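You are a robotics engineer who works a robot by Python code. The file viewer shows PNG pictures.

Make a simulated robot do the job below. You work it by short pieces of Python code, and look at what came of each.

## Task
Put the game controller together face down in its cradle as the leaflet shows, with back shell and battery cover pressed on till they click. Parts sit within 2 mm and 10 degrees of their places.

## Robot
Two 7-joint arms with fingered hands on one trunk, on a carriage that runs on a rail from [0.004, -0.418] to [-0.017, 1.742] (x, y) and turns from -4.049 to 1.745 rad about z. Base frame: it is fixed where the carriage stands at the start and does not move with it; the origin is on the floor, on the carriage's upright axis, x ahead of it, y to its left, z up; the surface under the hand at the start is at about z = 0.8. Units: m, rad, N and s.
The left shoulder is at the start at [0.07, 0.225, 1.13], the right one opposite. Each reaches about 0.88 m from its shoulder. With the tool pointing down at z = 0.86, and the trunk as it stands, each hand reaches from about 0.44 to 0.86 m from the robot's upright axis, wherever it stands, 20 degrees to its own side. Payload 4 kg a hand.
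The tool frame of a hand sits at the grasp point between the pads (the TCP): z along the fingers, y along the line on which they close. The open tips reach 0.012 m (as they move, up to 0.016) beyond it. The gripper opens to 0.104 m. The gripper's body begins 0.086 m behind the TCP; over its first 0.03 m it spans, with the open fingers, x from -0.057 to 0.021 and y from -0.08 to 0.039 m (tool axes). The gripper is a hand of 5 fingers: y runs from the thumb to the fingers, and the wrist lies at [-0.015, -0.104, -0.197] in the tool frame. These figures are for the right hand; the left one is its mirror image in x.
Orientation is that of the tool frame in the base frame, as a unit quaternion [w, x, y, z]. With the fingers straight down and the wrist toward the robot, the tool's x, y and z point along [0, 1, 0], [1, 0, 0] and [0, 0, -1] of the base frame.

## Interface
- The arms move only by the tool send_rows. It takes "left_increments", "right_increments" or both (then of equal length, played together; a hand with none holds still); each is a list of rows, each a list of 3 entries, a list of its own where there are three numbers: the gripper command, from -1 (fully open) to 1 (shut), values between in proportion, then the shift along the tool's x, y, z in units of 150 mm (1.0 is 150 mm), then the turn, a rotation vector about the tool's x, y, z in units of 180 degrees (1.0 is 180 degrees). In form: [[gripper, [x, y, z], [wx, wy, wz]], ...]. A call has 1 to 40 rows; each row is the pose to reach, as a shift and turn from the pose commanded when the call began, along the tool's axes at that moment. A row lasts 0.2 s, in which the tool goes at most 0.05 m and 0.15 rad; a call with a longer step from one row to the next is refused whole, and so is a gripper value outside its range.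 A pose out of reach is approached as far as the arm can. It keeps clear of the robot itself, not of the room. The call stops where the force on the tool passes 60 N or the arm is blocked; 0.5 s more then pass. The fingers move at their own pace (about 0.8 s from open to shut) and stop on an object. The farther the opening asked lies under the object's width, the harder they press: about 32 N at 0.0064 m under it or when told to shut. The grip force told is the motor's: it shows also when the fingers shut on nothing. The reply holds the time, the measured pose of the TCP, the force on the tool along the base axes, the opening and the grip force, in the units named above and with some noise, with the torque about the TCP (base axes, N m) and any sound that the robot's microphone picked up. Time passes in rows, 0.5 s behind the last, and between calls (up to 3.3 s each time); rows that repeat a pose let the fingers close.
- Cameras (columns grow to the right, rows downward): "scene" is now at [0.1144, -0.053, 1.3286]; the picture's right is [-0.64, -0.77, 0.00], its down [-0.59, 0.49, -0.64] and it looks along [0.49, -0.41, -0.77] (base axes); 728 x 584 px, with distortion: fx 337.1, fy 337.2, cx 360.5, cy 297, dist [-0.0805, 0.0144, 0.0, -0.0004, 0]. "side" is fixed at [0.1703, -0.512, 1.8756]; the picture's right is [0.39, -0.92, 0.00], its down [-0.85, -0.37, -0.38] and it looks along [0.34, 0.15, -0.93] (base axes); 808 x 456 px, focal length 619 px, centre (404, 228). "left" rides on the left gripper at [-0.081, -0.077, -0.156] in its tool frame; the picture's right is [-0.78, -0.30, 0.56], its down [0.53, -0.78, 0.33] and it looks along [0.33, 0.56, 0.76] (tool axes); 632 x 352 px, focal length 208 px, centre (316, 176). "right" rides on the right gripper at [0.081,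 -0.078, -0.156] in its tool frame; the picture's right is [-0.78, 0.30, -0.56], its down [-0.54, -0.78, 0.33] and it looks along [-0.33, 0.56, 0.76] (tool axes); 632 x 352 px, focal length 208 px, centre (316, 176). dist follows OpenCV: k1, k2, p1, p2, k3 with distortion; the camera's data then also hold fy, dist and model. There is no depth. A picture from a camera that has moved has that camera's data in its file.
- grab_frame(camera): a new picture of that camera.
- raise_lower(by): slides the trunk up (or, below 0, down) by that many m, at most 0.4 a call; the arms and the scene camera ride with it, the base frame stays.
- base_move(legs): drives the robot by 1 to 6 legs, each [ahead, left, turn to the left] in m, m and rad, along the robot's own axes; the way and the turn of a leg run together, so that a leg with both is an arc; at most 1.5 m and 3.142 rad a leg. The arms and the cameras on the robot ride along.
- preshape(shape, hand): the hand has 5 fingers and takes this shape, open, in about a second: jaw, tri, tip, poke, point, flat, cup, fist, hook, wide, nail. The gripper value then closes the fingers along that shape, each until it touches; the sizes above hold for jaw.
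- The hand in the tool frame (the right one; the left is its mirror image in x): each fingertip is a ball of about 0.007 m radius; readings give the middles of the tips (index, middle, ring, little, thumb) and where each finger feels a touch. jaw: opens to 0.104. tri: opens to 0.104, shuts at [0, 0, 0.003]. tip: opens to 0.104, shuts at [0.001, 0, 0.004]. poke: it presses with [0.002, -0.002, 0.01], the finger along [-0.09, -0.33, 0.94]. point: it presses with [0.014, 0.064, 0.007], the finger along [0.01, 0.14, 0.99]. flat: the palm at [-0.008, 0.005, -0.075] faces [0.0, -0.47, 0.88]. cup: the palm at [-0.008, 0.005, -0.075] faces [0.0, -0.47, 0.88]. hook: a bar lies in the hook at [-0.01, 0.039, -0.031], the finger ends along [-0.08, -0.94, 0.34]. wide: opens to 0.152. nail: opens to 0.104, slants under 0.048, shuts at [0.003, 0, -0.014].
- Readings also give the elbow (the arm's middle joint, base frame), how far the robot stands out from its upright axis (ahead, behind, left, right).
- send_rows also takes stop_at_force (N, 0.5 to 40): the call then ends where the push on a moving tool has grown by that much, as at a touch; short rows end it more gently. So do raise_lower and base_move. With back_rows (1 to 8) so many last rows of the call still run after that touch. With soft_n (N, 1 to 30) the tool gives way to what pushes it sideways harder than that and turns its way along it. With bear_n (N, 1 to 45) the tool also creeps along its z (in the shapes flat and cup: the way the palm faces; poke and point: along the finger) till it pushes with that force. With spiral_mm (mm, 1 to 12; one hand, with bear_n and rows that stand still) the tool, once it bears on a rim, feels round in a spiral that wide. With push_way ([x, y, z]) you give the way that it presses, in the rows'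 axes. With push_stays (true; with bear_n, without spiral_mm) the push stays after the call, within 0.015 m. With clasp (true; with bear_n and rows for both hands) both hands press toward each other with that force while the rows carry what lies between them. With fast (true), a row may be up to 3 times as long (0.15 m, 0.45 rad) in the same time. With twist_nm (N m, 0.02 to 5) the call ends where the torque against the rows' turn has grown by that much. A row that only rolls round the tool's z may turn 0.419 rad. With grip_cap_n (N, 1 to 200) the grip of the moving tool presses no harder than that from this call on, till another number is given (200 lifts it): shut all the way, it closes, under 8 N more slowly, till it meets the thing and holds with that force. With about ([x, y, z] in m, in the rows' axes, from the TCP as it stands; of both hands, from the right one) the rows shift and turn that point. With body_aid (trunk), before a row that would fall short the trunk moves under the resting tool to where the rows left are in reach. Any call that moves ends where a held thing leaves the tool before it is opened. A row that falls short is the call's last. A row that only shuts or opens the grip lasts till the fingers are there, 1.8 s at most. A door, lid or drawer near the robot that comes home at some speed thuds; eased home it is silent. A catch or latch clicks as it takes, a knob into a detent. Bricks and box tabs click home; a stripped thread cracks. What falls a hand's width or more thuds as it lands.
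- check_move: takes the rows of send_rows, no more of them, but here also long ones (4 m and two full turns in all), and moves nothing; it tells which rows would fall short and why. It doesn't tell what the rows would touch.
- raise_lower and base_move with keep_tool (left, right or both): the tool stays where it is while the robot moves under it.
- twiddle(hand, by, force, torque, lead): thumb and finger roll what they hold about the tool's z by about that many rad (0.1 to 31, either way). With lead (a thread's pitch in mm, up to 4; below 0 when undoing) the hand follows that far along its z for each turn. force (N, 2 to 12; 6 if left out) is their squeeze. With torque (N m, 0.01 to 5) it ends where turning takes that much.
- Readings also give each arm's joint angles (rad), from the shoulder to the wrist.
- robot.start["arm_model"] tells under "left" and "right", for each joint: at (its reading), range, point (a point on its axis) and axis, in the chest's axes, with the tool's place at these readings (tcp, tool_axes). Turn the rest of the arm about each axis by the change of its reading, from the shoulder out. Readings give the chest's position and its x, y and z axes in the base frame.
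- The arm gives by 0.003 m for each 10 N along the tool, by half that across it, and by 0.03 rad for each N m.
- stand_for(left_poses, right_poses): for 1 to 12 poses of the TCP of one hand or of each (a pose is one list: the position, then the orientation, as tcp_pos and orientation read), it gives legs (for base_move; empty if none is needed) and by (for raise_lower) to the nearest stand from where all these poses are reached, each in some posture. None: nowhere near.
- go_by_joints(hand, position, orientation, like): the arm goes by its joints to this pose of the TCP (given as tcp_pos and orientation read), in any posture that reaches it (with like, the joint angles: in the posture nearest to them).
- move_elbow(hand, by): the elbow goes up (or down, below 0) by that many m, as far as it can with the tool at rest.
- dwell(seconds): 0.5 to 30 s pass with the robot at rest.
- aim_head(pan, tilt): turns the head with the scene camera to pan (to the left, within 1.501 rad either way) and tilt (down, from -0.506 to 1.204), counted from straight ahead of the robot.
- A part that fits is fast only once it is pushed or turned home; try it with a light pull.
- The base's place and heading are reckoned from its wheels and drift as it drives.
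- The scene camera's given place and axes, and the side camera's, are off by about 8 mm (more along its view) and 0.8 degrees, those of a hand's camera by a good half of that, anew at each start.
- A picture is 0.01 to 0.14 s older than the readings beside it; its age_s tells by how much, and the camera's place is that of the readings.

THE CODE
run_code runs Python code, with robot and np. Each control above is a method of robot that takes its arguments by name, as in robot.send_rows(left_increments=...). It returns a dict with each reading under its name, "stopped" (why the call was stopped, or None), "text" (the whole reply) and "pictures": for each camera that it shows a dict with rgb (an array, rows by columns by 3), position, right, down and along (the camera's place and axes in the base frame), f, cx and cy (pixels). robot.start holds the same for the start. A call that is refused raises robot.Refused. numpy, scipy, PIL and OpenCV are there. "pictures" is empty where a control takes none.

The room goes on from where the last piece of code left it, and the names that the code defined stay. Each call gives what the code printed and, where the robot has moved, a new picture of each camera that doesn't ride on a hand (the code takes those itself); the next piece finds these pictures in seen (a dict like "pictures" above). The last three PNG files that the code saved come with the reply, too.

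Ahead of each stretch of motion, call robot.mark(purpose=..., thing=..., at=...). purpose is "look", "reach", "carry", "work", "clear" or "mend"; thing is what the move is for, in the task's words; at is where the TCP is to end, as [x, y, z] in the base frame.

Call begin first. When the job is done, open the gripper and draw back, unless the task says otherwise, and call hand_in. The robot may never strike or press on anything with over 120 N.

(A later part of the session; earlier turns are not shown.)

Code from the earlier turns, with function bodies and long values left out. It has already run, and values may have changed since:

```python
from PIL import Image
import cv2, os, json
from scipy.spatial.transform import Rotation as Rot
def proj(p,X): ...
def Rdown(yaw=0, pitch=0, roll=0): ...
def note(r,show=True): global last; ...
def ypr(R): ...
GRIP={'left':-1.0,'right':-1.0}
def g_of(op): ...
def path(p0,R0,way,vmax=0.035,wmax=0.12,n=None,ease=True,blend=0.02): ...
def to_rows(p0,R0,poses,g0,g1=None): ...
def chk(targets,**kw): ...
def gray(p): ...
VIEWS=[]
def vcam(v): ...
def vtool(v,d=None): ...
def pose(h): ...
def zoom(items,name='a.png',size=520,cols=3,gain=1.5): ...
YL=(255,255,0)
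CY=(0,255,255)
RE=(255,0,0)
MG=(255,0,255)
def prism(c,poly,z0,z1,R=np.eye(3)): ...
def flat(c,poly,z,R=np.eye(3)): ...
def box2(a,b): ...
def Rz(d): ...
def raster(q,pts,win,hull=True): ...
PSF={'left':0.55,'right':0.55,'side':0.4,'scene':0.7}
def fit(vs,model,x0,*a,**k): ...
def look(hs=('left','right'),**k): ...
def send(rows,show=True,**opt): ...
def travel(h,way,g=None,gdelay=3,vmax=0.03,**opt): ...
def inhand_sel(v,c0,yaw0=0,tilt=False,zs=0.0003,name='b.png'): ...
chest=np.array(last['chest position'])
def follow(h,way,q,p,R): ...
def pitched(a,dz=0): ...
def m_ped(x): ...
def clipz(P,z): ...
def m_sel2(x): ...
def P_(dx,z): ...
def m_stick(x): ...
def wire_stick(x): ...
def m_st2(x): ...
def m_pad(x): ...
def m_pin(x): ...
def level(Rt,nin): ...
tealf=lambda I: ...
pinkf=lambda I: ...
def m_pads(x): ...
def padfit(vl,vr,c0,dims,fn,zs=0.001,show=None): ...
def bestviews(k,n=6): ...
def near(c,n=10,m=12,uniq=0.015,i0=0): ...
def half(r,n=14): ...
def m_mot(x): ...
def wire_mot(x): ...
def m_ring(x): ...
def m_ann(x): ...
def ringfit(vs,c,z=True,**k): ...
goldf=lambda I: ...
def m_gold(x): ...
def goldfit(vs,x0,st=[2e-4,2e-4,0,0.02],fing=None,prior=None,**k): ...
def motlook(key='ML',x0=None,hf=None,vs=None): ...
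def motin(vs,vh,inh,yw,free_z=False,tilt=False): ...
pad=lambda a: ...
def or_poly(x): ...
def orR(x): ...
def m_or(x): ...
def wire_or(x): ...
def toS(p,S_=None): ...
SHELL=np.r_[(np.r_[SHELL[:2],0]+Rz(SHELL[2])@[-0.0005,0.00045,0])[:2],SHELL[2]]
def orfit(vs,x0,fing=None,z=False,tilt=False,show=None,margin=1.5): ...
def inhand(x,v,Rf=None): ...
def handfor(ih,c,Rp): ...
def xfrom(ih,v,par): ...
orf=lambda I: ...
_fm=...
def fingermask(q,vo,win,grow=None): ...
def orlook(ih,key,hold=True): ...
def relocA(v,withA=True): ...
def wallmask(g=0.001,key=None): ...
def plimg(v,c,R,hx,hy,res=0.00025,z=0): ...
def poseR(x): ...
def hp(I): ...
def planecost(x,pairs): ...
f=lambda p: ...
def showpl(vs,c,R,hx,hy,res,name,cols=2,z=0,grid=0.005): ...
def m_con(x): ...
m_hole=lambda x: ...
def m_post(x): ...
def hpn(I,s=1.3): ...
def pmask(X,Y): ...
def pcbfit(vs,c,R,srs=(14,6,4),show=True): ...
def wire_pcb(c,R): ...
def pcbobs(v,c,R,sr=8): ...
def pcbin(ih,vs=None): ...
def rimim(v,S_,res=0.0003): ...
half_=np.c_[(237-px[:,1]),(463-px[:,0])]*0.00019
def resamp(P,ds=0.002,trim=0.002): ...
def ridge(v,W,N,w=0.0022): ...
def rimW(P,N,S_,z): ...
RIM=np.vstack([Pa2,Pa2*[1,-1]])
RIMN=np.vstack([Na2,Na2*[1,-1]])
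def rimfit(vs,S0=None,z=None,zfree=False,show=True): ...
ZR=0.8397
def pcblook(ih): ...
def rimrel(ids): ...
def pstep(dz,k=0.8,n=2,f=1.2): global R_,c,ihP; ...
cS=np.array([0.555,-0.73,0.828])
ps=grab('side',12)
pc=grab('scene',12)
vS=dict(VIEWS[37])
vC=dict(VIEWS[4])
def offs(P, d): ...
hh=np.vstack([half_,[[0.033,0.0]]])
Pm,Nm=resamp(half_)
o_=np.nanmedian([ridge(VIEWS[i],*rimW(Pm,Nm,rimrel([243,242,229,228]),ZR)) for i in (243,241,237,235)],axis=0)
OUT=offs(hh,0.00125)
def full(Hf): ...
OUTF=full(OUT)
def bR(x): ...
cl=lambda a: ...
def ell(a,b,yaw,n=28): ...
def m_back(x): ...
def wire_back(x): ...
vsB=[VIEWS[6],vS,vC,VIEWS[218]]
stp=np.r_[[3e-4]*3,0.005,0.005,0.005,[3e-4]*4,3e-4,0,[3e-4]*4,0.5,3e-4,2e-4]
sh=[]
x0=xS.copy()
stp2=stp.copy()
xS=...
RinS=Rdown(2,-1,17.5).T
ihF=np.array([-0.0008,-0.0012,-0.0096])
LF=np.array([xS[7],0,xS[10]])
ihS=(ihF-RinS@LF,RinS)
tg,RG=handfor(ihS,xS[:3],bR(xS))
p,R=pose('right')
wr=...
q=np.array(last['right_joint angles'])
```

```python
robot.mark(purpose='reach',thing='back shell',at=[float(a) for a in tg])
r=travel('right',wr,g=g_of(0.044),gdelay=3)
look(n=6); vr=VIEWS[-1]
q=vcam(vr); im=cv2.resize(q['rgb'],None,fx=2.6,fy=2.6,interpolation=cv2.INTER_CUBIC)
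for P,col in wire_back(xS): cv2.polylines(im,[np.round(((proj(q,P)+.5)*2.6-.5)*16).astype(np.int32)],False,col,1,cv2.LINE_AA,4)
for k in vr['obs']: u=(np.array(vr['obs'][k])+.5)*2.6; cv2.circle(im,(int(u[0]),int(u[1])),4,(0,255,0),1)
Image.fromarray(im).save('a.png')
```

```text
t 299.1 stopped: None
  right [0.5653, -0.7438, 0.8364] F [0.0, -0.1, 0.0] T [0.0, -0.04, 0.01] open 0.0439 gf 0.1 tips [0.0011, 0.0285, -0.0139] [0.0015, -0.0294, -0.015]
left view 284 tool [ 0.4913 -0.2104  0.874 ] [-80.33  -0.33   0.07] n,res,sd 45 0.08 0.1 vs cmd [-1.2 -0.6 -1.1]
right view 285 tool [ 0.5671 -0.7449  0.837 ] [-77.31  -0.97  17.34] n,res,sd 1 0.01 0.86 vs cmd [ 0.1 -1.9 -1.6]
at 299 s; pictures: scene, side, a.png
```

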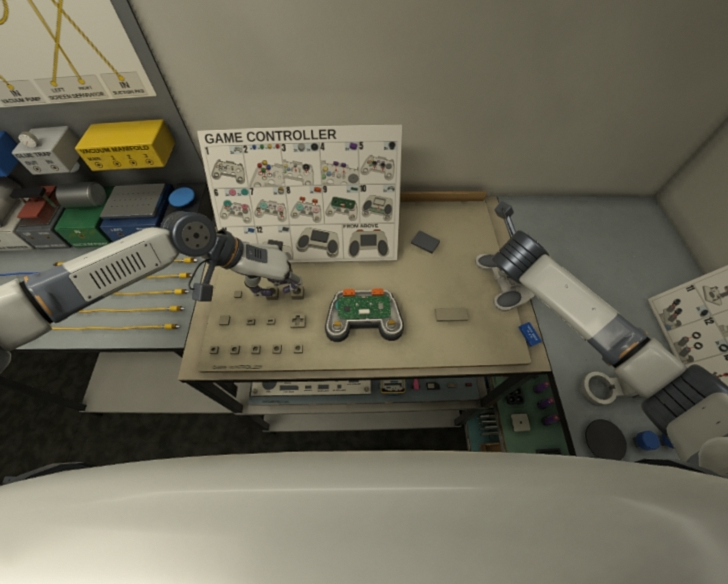

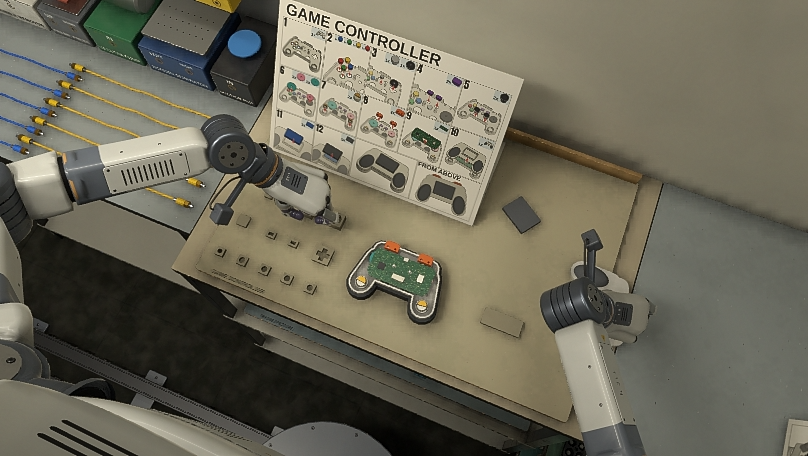

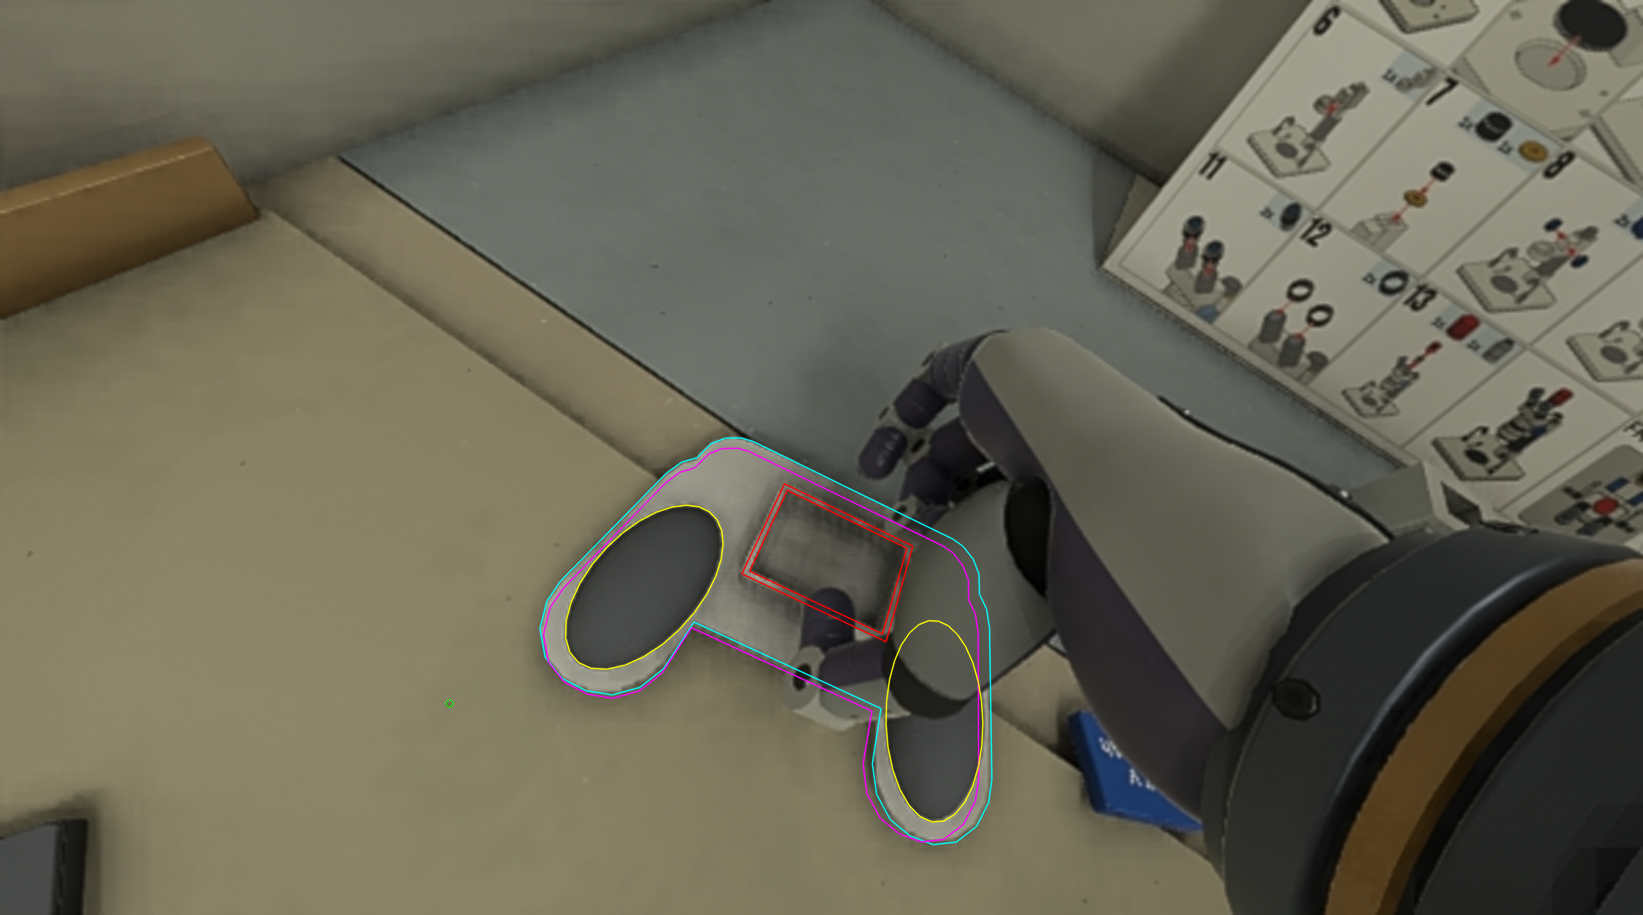

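```python
def fingermask(q,vo,win,grow=None):
    if 'hull' in vo: return cv2.resize(raster(q,vo['hull'],win),(win[2],win[3]),interpolation=cv2.INTER_AREA)<0.05
    if 'px' in vo:
        m=np.ones(q['rgb'].shape[:2],np.uint8)
        if np.allclose(q['position'],vcam(vo['v'])['position']): cv2.fillPoly(m,[np.round(np.array(vo['px'])).astype(np.int32)],0)
        return m[win[1]:win[1]+win[3],win[0]:win[0]+win[2]]>0
    return _fm(q,vo,win,grow)
HPX=np.array([(798,590),(850,578),(878,622),(885,575),(925,530),(885,540),(848,470),(875,405),(960,325),(1040,315),(1643,520),(1643,915),(1220,915),(1195,815),(1055,640),(990,708),(930,728),(850,742),(785,722),(778,660)])/2.6
def backfit(vs,x0,vh=None,free=(0,1,2,3,4,5),show=None,extra=[],margin=2,prior=None,iters=12):
    st_=np.zeros(len(x0)); 
    for j in free: st_[j]=stp[j] if stp[j] else 2e-4
    f=([{'px':HPX,'v':vh},vh] if vh is not None else [])+extra
    return fit(vs,m_back,x0,st_,iters=iters,margin=margin,fing=f,show=show,verbose=False,prior=prior)
sh=[]
y=backfit([vr],xS,vr,free=(0,1,2,3),show=sh); print((y[:3]-xS[:3])*1000,np.degrees(y[3:6]))
y2=backfit([vr],y,vr,free=(0,1,2,3,4,5)); print((y2[:3]-xS[:3])*1000,np.degrees(y2[3:6]))
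y3=backfit([vr],y,vr,free=(7,8,9,11,12,13,14,15,16),show=sh); print((y3[6:]*1000).round(1))
zoom([(vr,y[:3],0.045,wire_back(y)),(vr,y[:3],0.045,[]),(vr,y[:3]+bR(y)@[-0.04,0.05,0],0.045,wire_back(y)),(vr,y[:3]+bR(y)@[-0.04,-0.05,0],0.045,wire_back(y))],'a.png',size=700,cols=2,gain=1.7)
```

```text
[ 0.2873 -0.2065 -0.9585] [-79.3185   0.       0.    ]
[ 0.2872 -0.1773 -0.9197] [-79.3593   0.1068   0.0576]
[     8.4      0.3     47.      63.9      8.2      8.9    -33.6     54.6     32.3     18.7 -11100.9     13.4      0. ]
at 299 s; pictures: a.png
```

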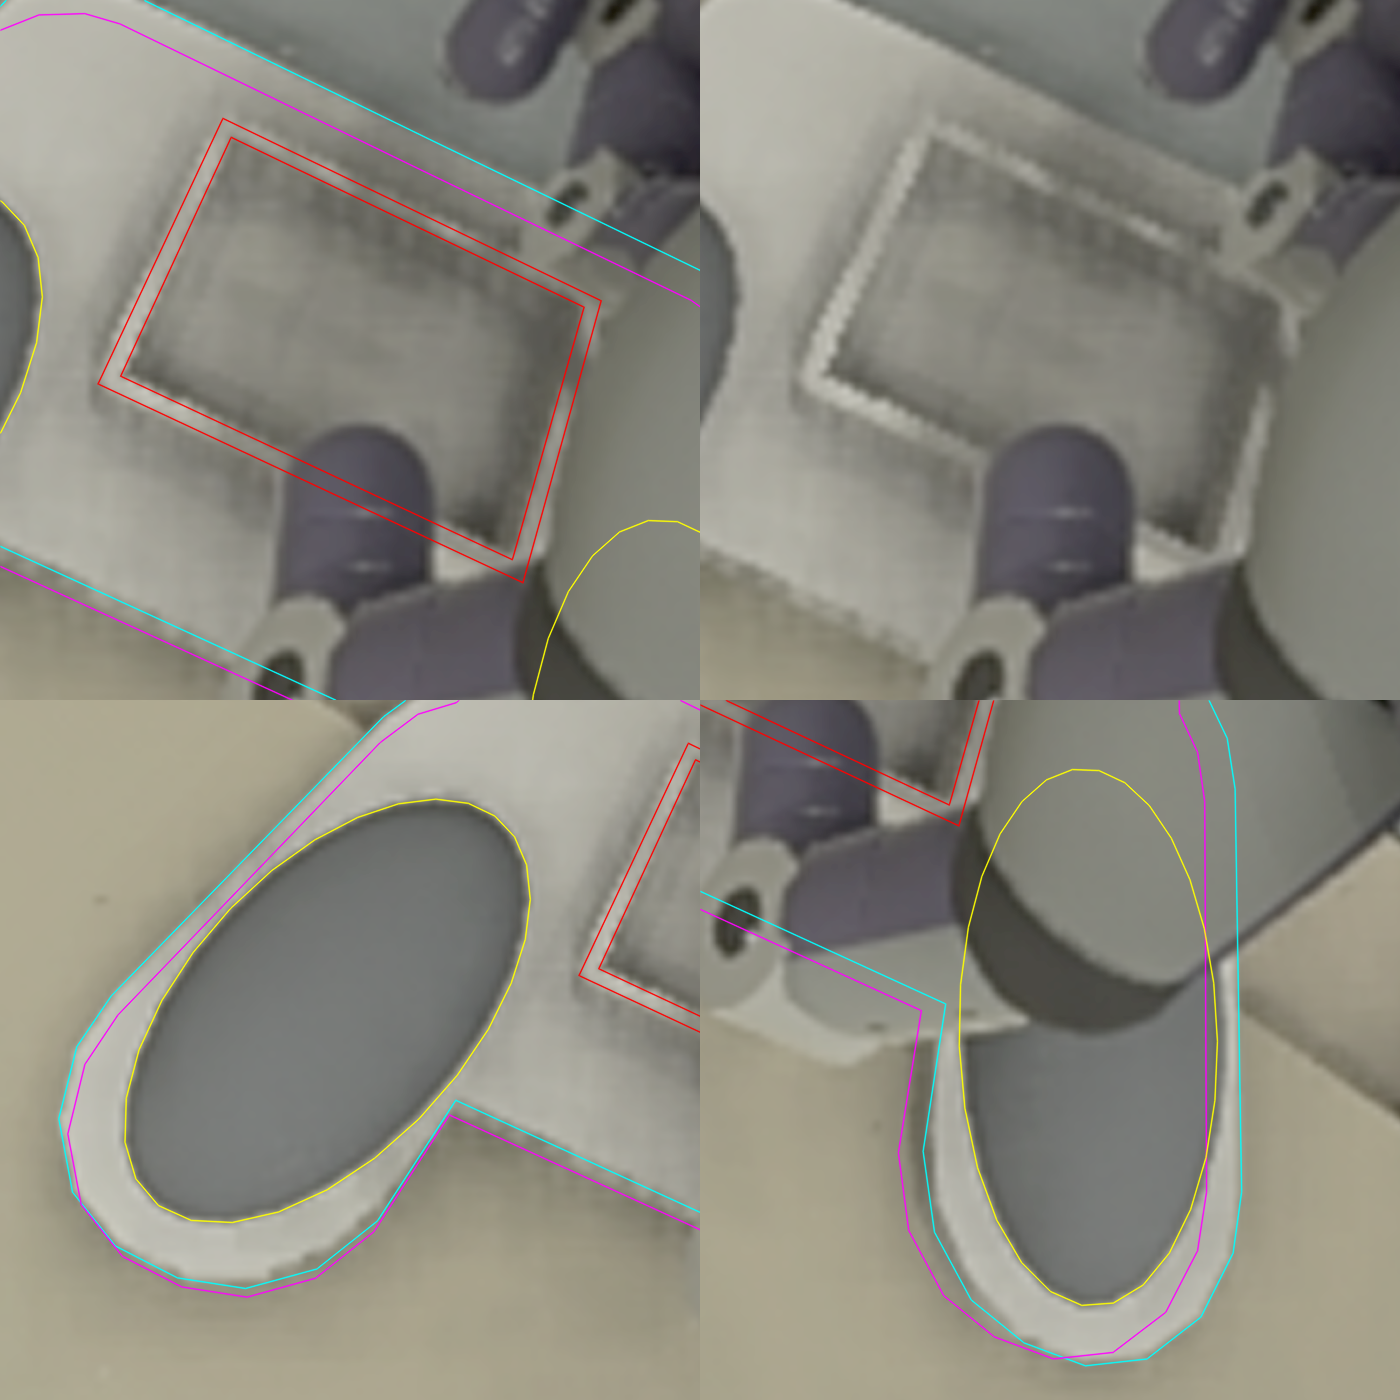

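```python
xS[18]=-0.0002
y=backfit([vr],np.r_[y[:6],xS[6:]],vr,free=(0,1,2,3)); print((y[:3]-xS[:3])*1000)
tg,RG=handfor(ihS,y[:3],bR(y)); p,R=vtool(vr); print((tg-p)*1000)
r=send({'right_increments':to_rows(p,R,path(p,R,[(tg+[0,0,0.009],RG),(tg,RG)],n=4,ease=False,blend=0),GRIP['right'])},stop_at_force=3)
look(('right',),n=6); vr=VIEWS[-1]; p,R=vtool(vr)
y=backfit([vr],xS,vr,free=(0,1,2,3)); print((y[:3]-xS[:3])*1000,np.degrees(y[3])); print('frame in hand',R.T@(y[:3]+bR(y)@LF-p)*1000,ypr((R.T@bR(y)).T))
zoom([(vr,y[:3],0.045,wire_back(y)),(vr,y[:3],0.10,wire_back(y))],'a.png',size=750,cols=2,gain=1.7)
```

```text
[ 0.2995 -0.1241 -0.7779]
[ -0.3034   1.0795 -20.2972]
t 300.3 stopped: None
  right [0.5679, -0.7416, 0.8175] F [0.2, 0.8, 0.0] T [-0.01, -0.02, -0.02] open 0.0439 gf 0.0 tips [0.0011, 0.0285, -0.0139] [0.0015, -0.0294, -0.015]
right view 286 tool [ 0.567  -0.7434  0.8182] [-77.41  -1.13  17.73] n,res,sd 1 0.02 0.85 vs cmd [ 0.2 -1.4 -0.1]
[-0.4516 -0.0554  1.2991] -79.4469215503886
frame in hand [ -1.5209  -1.0315 -10.4521] [ 2.0339 -1.127  17.7251]
at 300 s; pictures: scene, side, a.png
```

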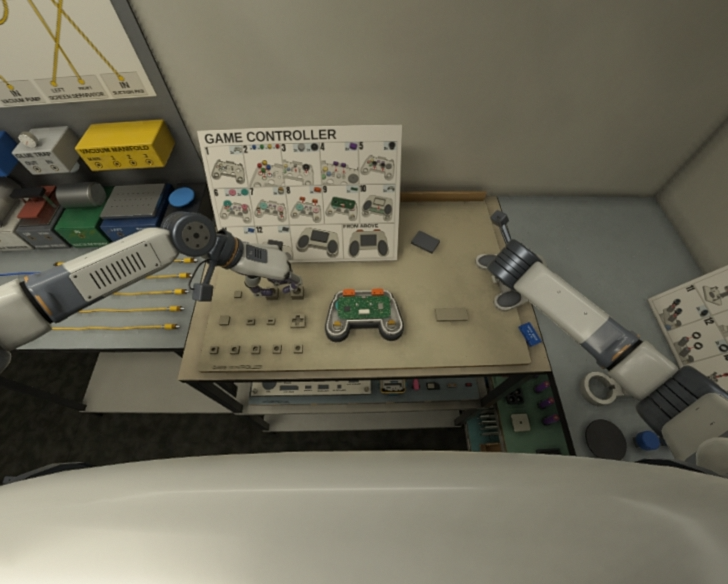

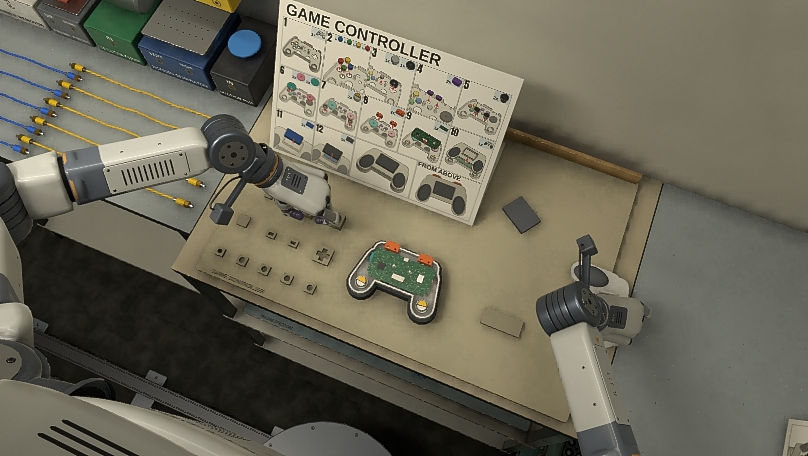

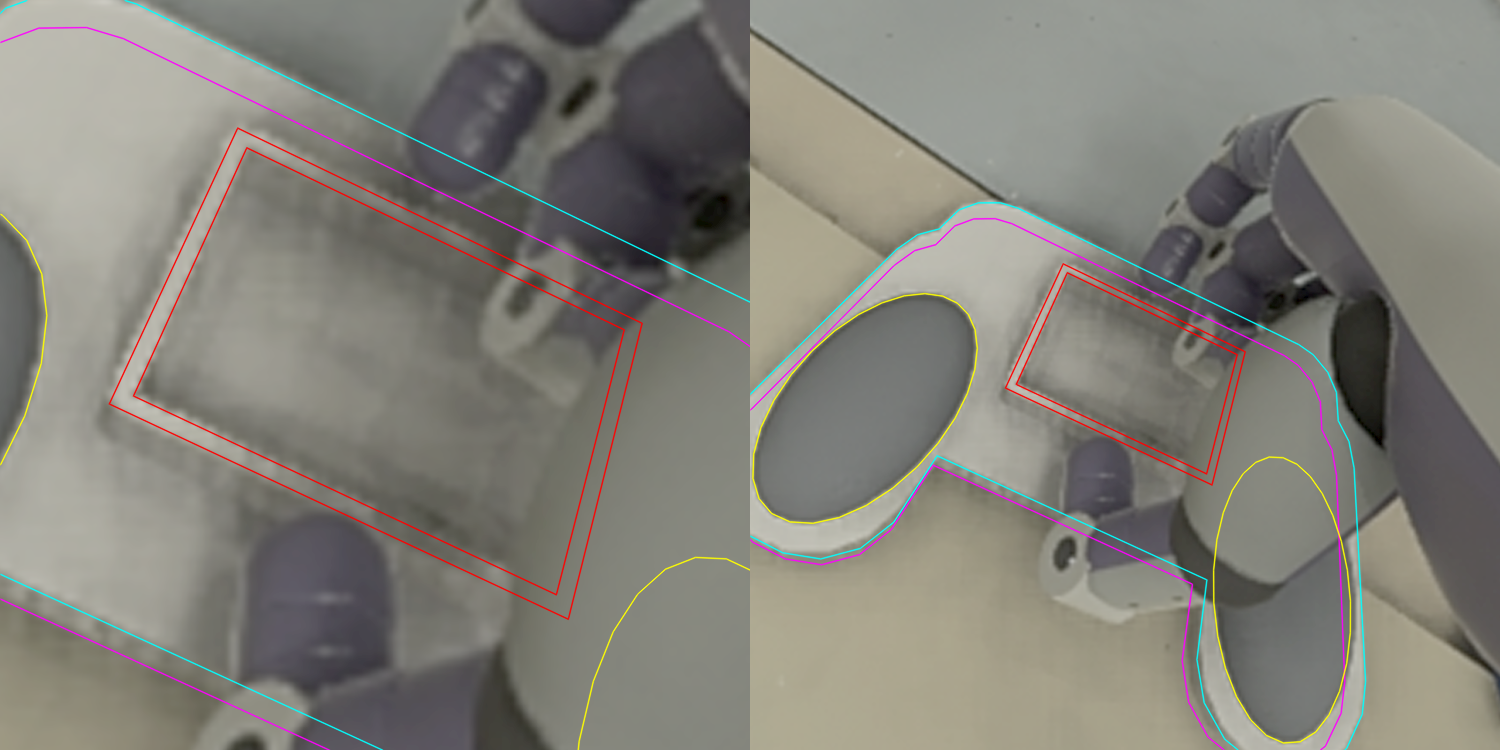

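```python
r=send({'right_increments':to_rows(p,R,[(p,R)]*4,1.0)},grip_cap_n=8)
def backin(ih,vs=None,vh=None,show=True):
    vh=VIEWS[-1] if vh is None else vh; p,R=vtool(vh); Rp=R@ih[1]; x_=xfrom(ih,vh,[]); x0=np.r_[x_[:6],xS[6:]]
    y=backfit([vh] if vs is None else vs,x0,vh,iters=14); Rp=bR(y)
    if show: print('frame in hand',(R.T@(y[:3]+Rp@LF-p)*1000).round(2),ypr((R.T@Rp).T).round(2))
    return (R.T@(y[:3]-p),R.T@Rp),y
ih0=(R.T@(y[:3]-p),R.T@bR(y))
look(('right',),n=6); ih1,y=backin(ih0); p,R=vtool(VIEWS[-1])
robot.mark(purpose='carry',thing='back shell',at=[0.483,-0.386,0.848])
r=send({'right_increments':to_rows(p,R,[(p+[0,0,dz],R) for dz in (0.002,0.005,0.009,0.012)],GRIP['right'])})
look(('right',),n=6); ih2,y=backin(ih1); vr=VIEWS[-1]
zoom([(vr,y[:3],0.045,wire_back(y)),(vr,y[:3],0.10,wire_back(y))],'a.png',size=750,cols=2,gain=1.7)
```

```text
t 301.9 stopped: None
  right [0.5677, -0.7424, 0.8171] F [0.1, -1.2, 2.3] T [0.0, 0.02, 0.02] open 0.0338 gf 8.1 tips [0.0022, 0.0237, -0.0133] [0.001, -0.0255, -0.0152]
  > left_mean force: [0.09, 0.07, 0.08]
  > right_mean force: [-0.37, -0.03, 0.87]
  > right_touch: [[-0.0011, 0.0195, -0.0076], -, -, -, [-0.0019, -0.0209, -0.0077]]
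right view 287 tool [ 0.5668 -0.7432  0.8183] [-77.51  -1.15  17.79] n,res,sd 1 0.02 0.85 vs cmd [ 0.  -1.2  0. ]
frame in hand [-1.47 -1.13 -9.31] [ 1.72 -2.76 17.58]
t 303.4 stopped: None
  right [0.5653, -0.7433, 0.8298] F [0.0, 0.2, 0.7] T [0.0, -0.01, -0.01] open 0.0335 gf 8.0 tips [0.0022, 0.0237, -0.0133] [0.0014, -0.0268, -0.0141]
  > right_touch: [[-0.0027, 0.0188, -0.0075], -, -, -, [-0.0011, -0.0214, -0.0078]]
right view 288 tool [ 0.5665 -0.7437  0.8301] [-77.41  -1.13  17.67] n,res,sd 1 0.01 0.85 vs cmd [-0.3 -1.8 -0.1]
frame in hand [-1.36 -1.24 -9.3 ] [ 1.62 -2.57 19.65]
at 303 s; pictures: scene, side, a.png
```

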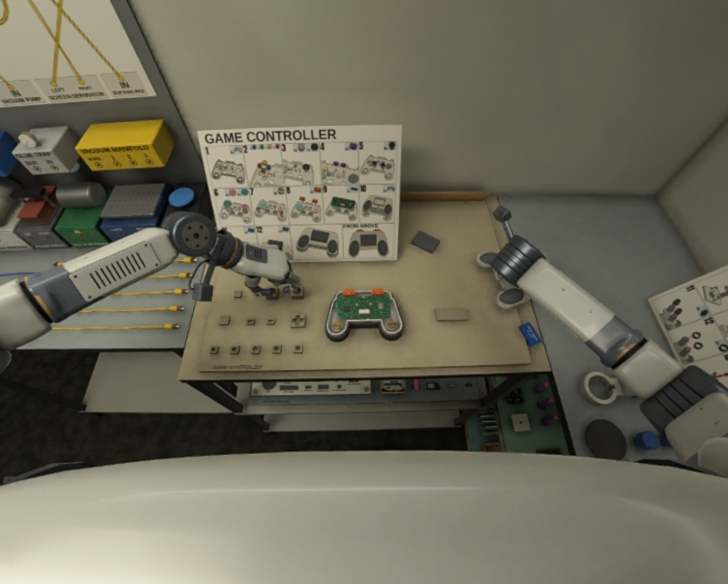

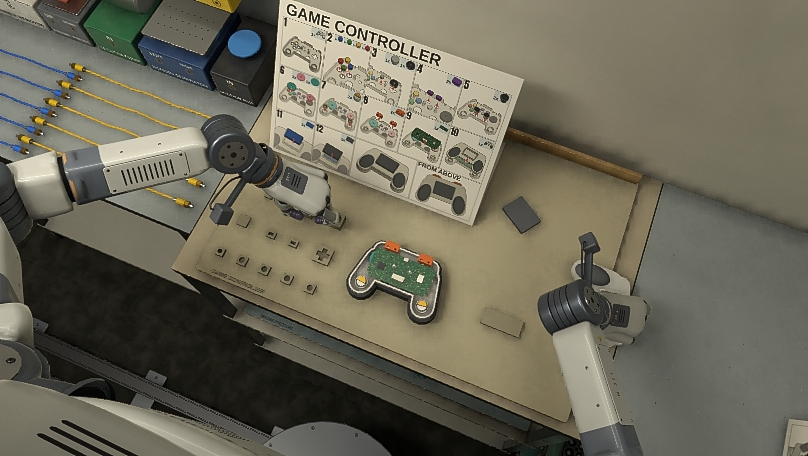

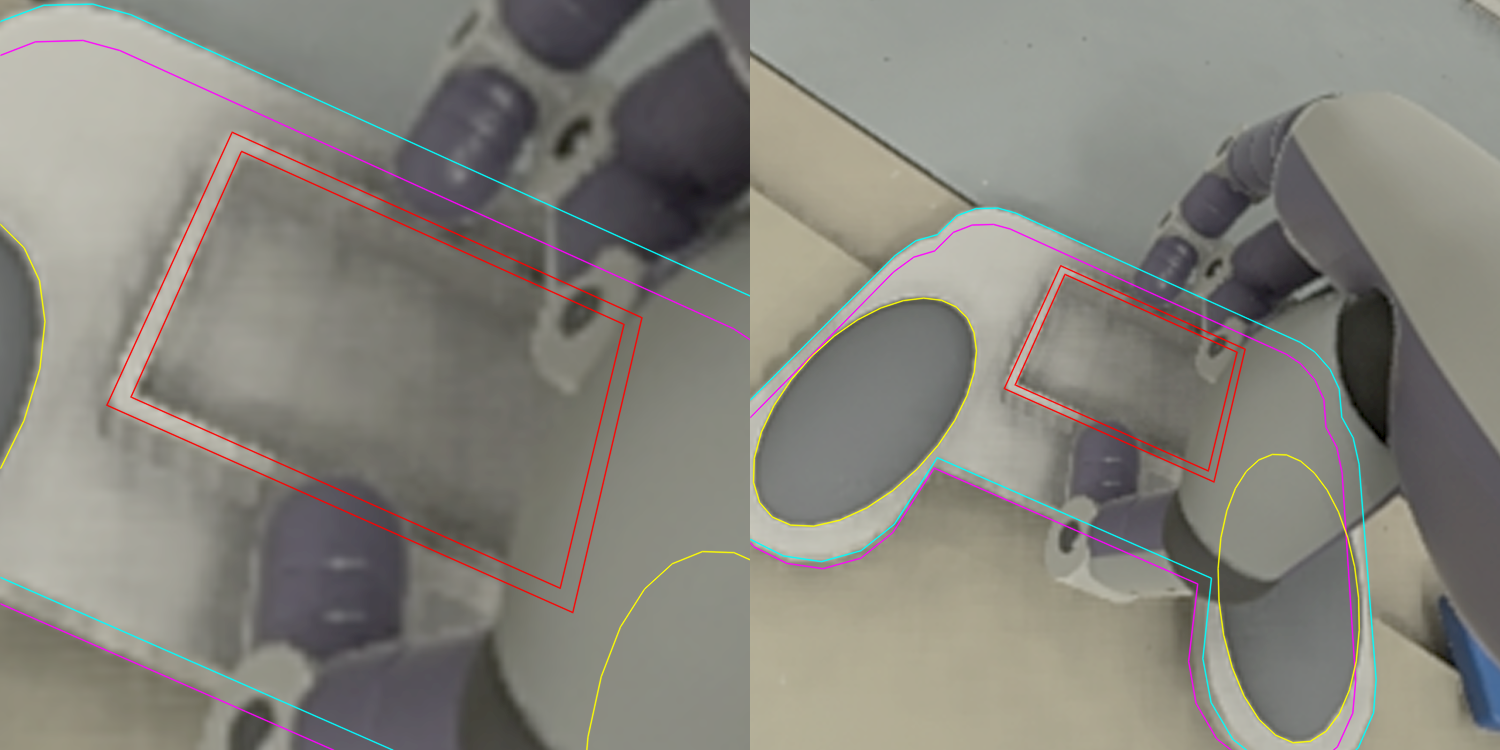

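```python
SR=rimfit([VIEWS[i] for i in (283,282,284,281)]); SR=np.r_[SR[:3]]
# the rim frame's mirror line lies 0.4 mm to the left of its origin
SB=np.r_[(np.r_[SR[:2],0]+Rz(SR[2])@[0,0.0002,0])[:2],SR[2]]; print(SB)
ihS=ih2
ph,Rh=handfor(ihS,np.r_[SB[:2],0.8600],Rz(SB[2])); print(ph,ypr(Rh))
p,R=pose('right')
wr=[(p+[-0.005,0.012,0.03],Rdown(-74,-1.5,18.5)),(np.array([0.515,-0.57,0.872]),Rdown(-36,-2,19)),(ph+[0.001,-0.015,0.011],Rz(-3)@Rh),(ph,Rh)]
r=travel('right',wr,vmax=0.024)
look(n=6); vl,vr=VIEWS[-2],VIEWS[-1]
ihS,y=backin(ihS)
zoom([(v,np.r_[SB[:2],0.85]+[-0.015,0,0],0.10,m) for m in (wire_back(y),[]) for v in (vl,vr)],'a.png',size=750,cols=2,gain=1.4)
```

```text
rim [ 0.34 -0.57] yaw 0.46 z 0.8397 [102, 77, 108, 101] mad 0.15
[ 0.4838 -0.3881  0.4586]
[ 0.4837 -0.3837  0.86  ] [ 2.077  -2.5715 19.6454]
t 307.6 stopped: None
  right [0.4844, -0.3828, 0.857] F [-0.3, 0.7, -0.3] T [0.0, -0.03, 0.02] open 0.0335 gf 3.8 tips [0.0022, 0.0237, -0.0133] [0.0018, -0.0258, -0.0136]
  > right_touch: [[-0.002, 0.0184, -0.0078], -, -, -, [-0.0009, -0.0209, -0.0081]]
left view 289 tool [ 0.4914 -0.2103  0.8739] [-80.35  -0.33   0.03] n,res,sd 43 0.07 0.1 vs cmd [-1.1 -0.5 -1.2]
right view 290 tool [ 0.4844 -0.3829  0.8589] [ 2.18 -2.6  19.64] n,res,sd 33 0.04 0.1 vs cmd [ 1.1 -0.1 -0.6]
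frame in hand [-1.24 -1.22 -8.98] [ 2.21 -2.38 20.82]
at 308 s; pictures: scene, side, a.png
```

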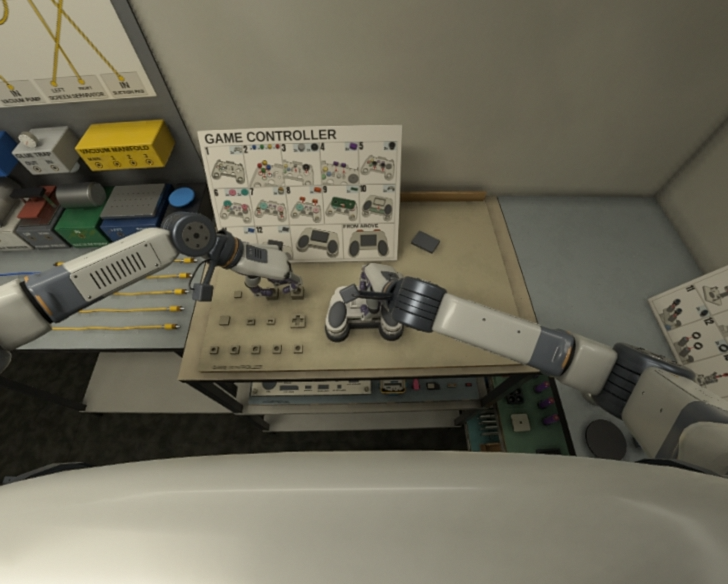

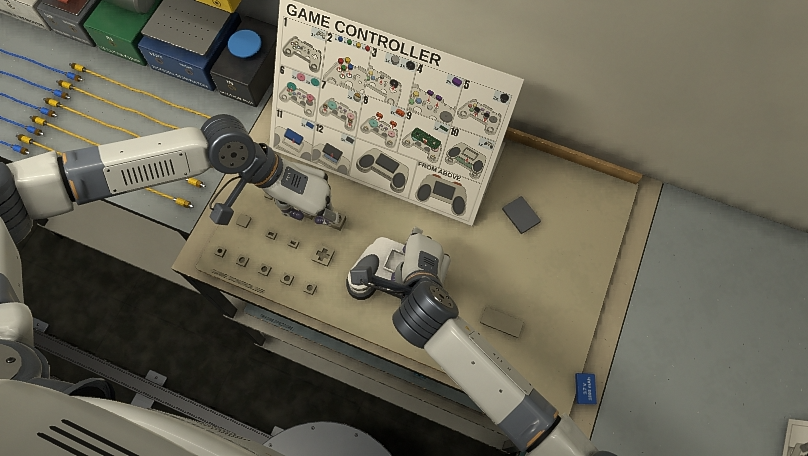

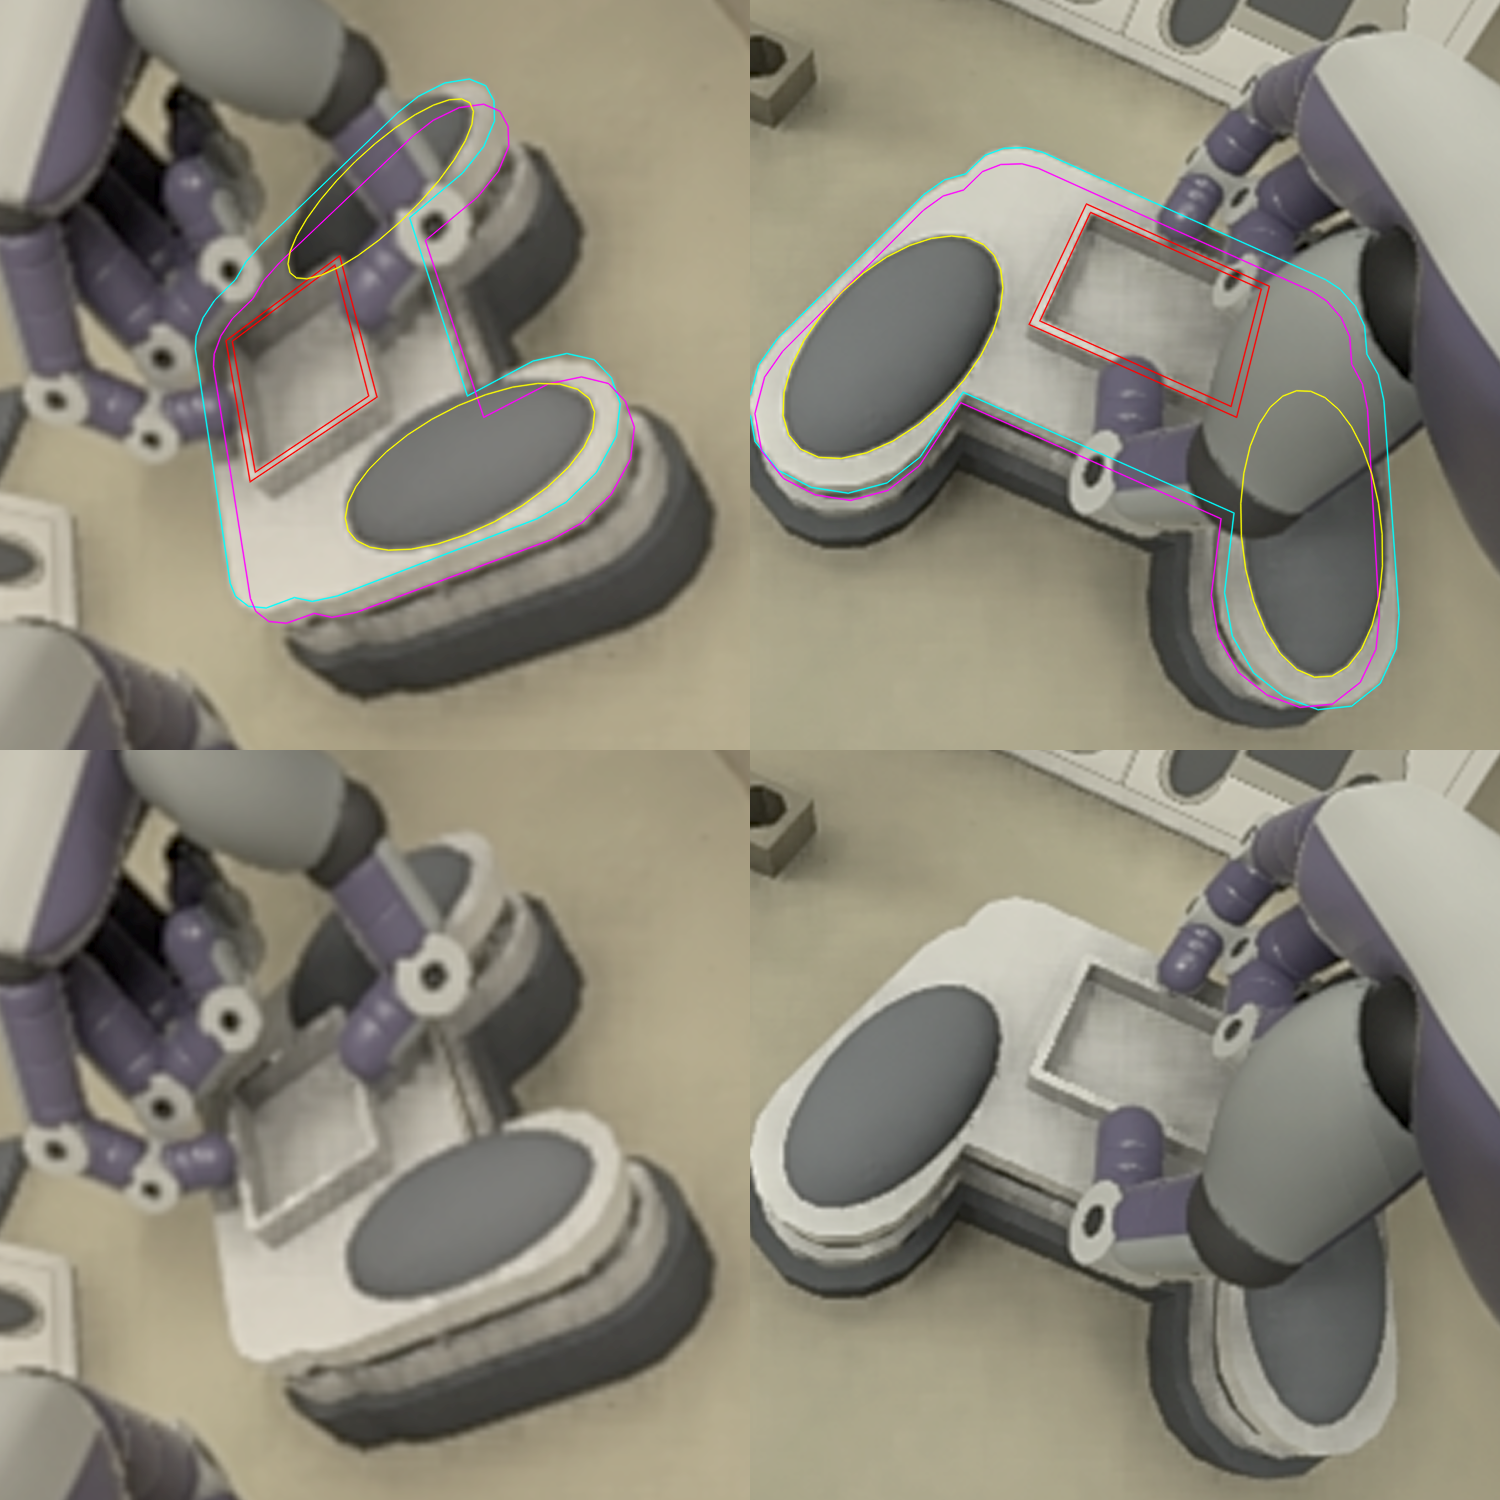

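```python
RIM0=RIM.copy()
def rimmad(ids,dy):
    global RIM
    RIM=RIM0+np.c_[0*RIM0[:,0],np.sign(RIM0[:,1])*dy]; vs=[VIEWS[i] for i in ids]; x=rimfit(vs,show=False); W,N=rimW(RIM,RIMN,x[:3],x[3])
    o=np.concatenate([ridge(v,W,N) for v in vs]); return np.nanmean(np.minimum(np.abs(o),0.0005))*1000,x
for dy in (0,-0.0002,-0.0004,-0.0006): print(dy,[round(rimmad(ids,dy)[0],3) for ids in ([243,229,218],[283,284,265])])
m,SR=rimmad([283,282,284,281],-0.0004); print((SR[:2]-SHELL[:2])*1000,SR[2]); SB=SR[:3].copy()
hh0=hh.copy(); hh=hh0.copy(); hh[1:-1,1]-=0.0004
def zoom2px(v,c,half,size,P):
    q=vcam(v); cu=proj(q,c)[0]; r=half*q['f']/((np.array(c)-q['position'])@q['along']); s=size/(2*r); return (np.array(P,float)-(size/2-.5))/s+cu
cz=np.r_[0.4838,-0.3881,0.85]+[-0.015,0,0]
LPX=zoom2px(vl,cz,0.10,750,[(0,0),(345,0),(395,80),(445,165),(480,215),(470,260),(425,275),(395,330),(345,335),(335,290),(385,235),(380,195),(310,135),(285,160),(272,270),(240,320),(200,350),(245,395),(235,440),(170,465),(100,440),(0,430)])
HPX=zoom2px(vr,cz,0.10,750,np.array([(1092,365),(1150,345),(1170,400),(1200,415),(1212,330),(1203,285),(1215,250),(1160,245),(1150,210),(1200,130),(1330,30),(1500,50),(1500,380),(1400,440),(1290,545),(1170,535),(1100,525),(1060,490),(1090,430)])-[750,0])
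def backboth(ih,free=(0,1,2,3,4,5),show=None):
    vl,vr=VIEWS[-2],VIEWS[-1]; x0=np.r_[xfrom(ih,vr,[])[:6],xS[6:]]
    return backfit([vl,vr],x0,vr,free=free,extra=[{'px':LPX,'v':vl}],iters=16,show=show)
sh=[]
y=backboth(ihS,free=(0,1,2,3,4,5,6,7,8,9,10,12,13,14,15,16,17,18),show=sh); print((y[6:]*1000).round(2))
print('back vs rim',((y[:2]-SB[:2])*1000).round(2),'yaw',np.degrees(y[3])-SB[2],'tilt',np.degrees(y[4:6]),'top z',y[2])
Image.fromarray(cv2.resize(np.hstack(sh),None,fx=2,fy=2)).save('b.png')
zoom([(v,cz,0.10,wire_back(y)) for v in (vl,vr)],'a.png',size=900,cols=2,gain=1.2)
```

```text
0 [np.float64(0.199), np.float64(0.218)]
-0.0002 [np.float64(0.165), np.float64(0.199)]
-0.0004 [np.float64(0.183), np.float64(0.168)]
-0.0006 [np.float64(0.231), np.float64(0.193)]
[ 0.4069 -0.1149] 0.5561529997810846
[     8.25     -2.31     39.11     54.59      9.1       2.      -33.52     54.41     32.14     18.7  -10642.28     15.43     -0.15]
back vs rim [0.7  0.79] yaw -0.6065887720250962 tilt [-1.5418  0.0893] top z 0.858917658538194
at 308 s; pictures: b.png, a.png
```

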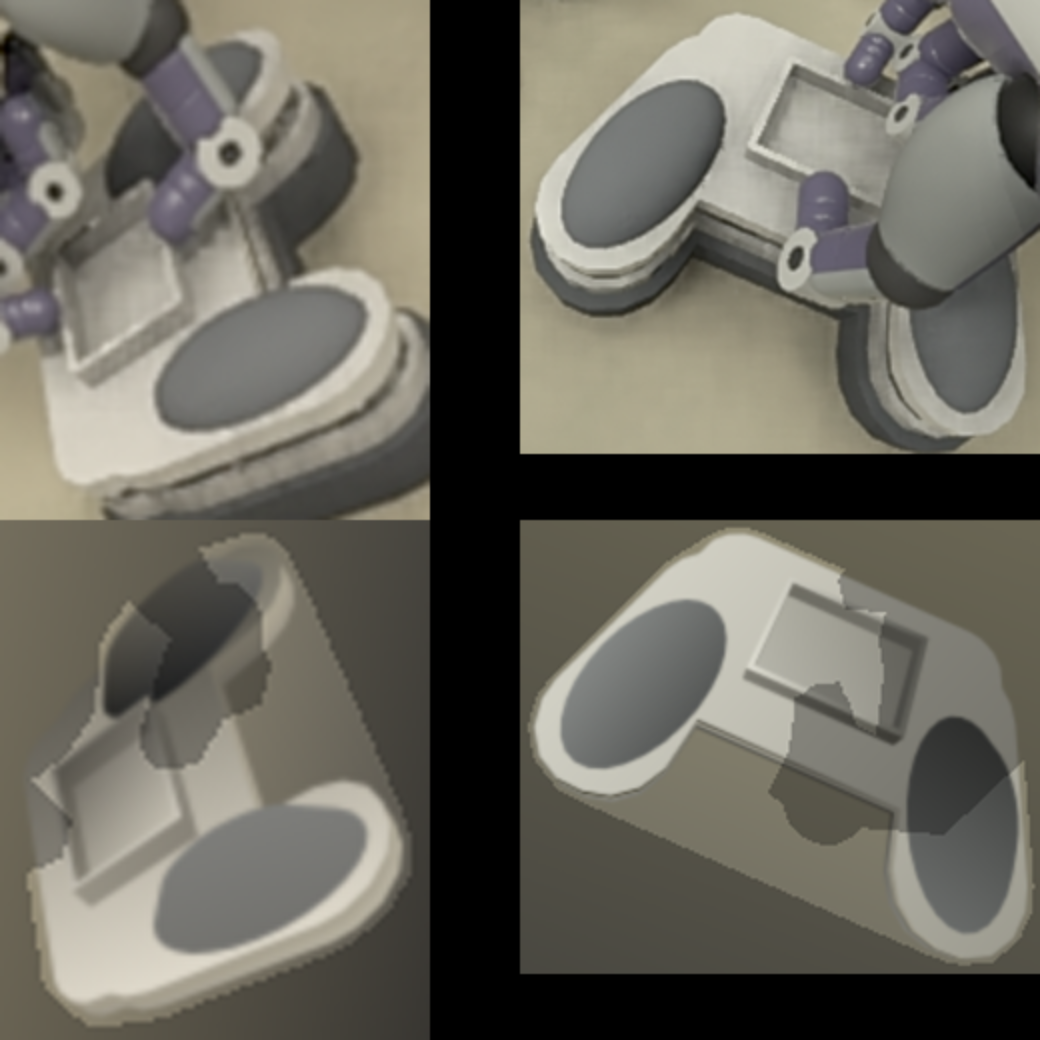

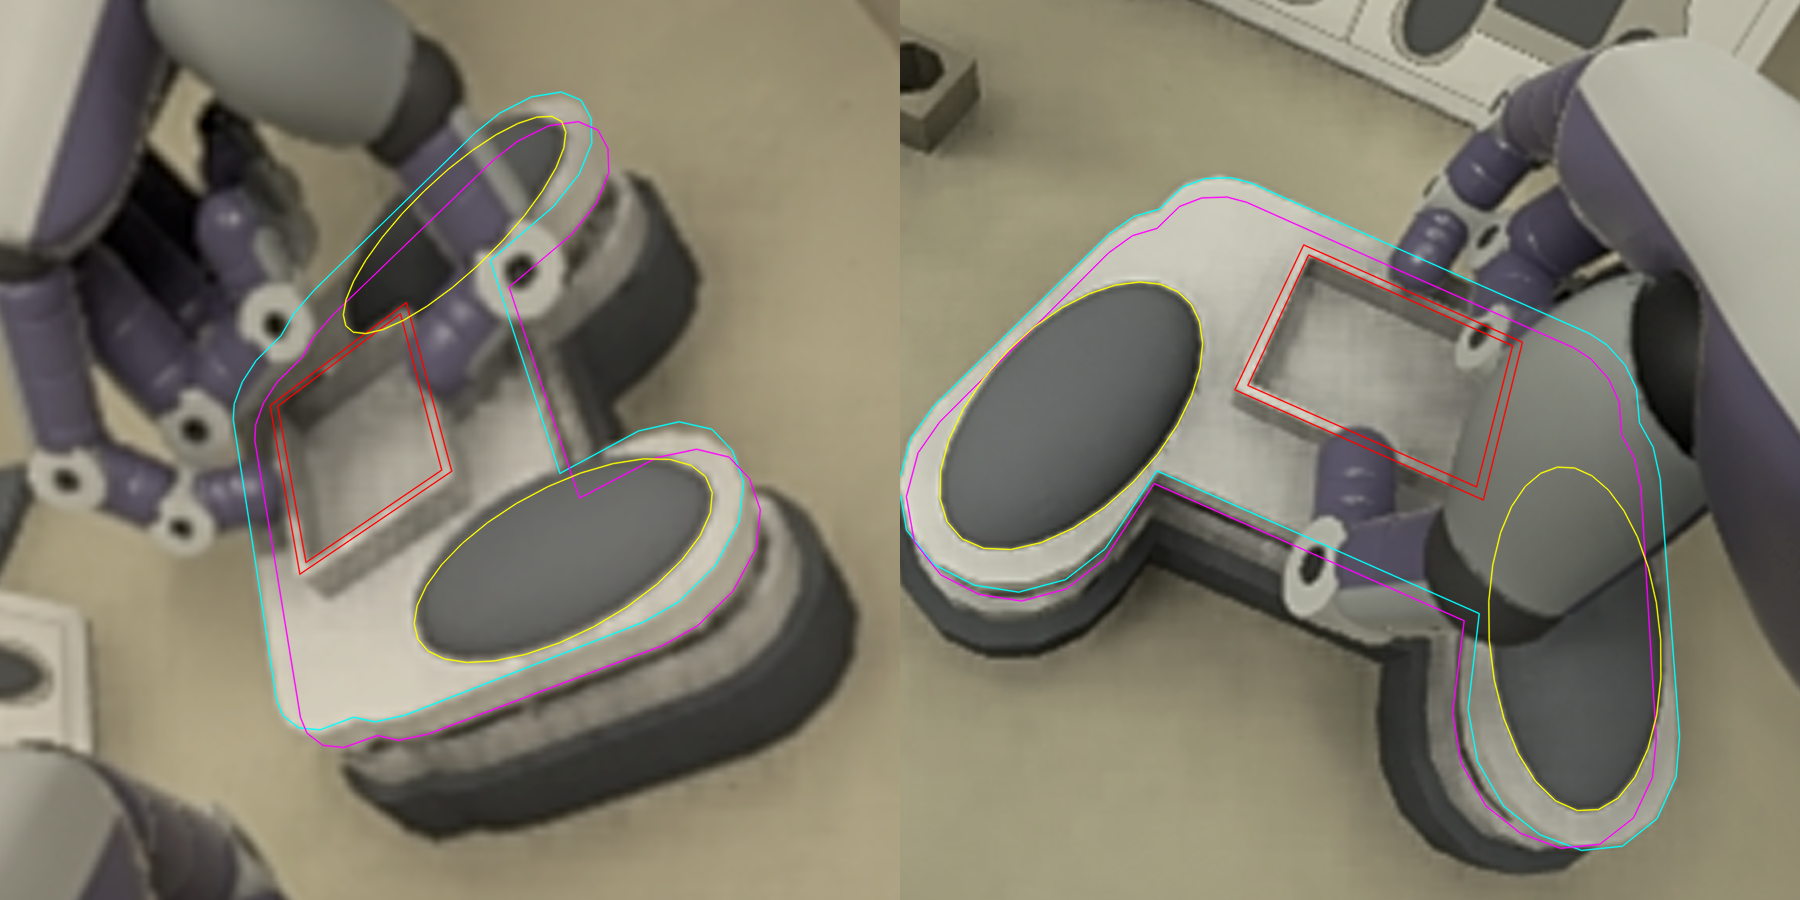

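```python
import inspect
xS=np.array(xS,float); xS[6:]=y[6:]
LF=np.array([y[7],0,y[10]])
ihS=inhand(y,VIEWS[290],bR(y))
print(np.round(y,4)); print(SB, ihS)
```

```text
[  0.4846  -0.3871   0.8589  -0.0009  -0.0269   0.0016   0.0083  -0.0023   0.0391   0.0546   0.0091   0.002   -0.0335   0.0544   0.0321   0.0187 -10.6423
   0.0154  -0.0001]
[ 0.4839 -0.3879  0.5562] (array([-0.0039,  0.0001, -0.0014]), array([[-0.0524,  0.9312,  0.3608],
       [ 0.9981,  0.0376,  0.0479],
       [ 0.031 ,  0.3627, -0.9314]]))
at 308 s; pictures: none, as the robot has not moved
```

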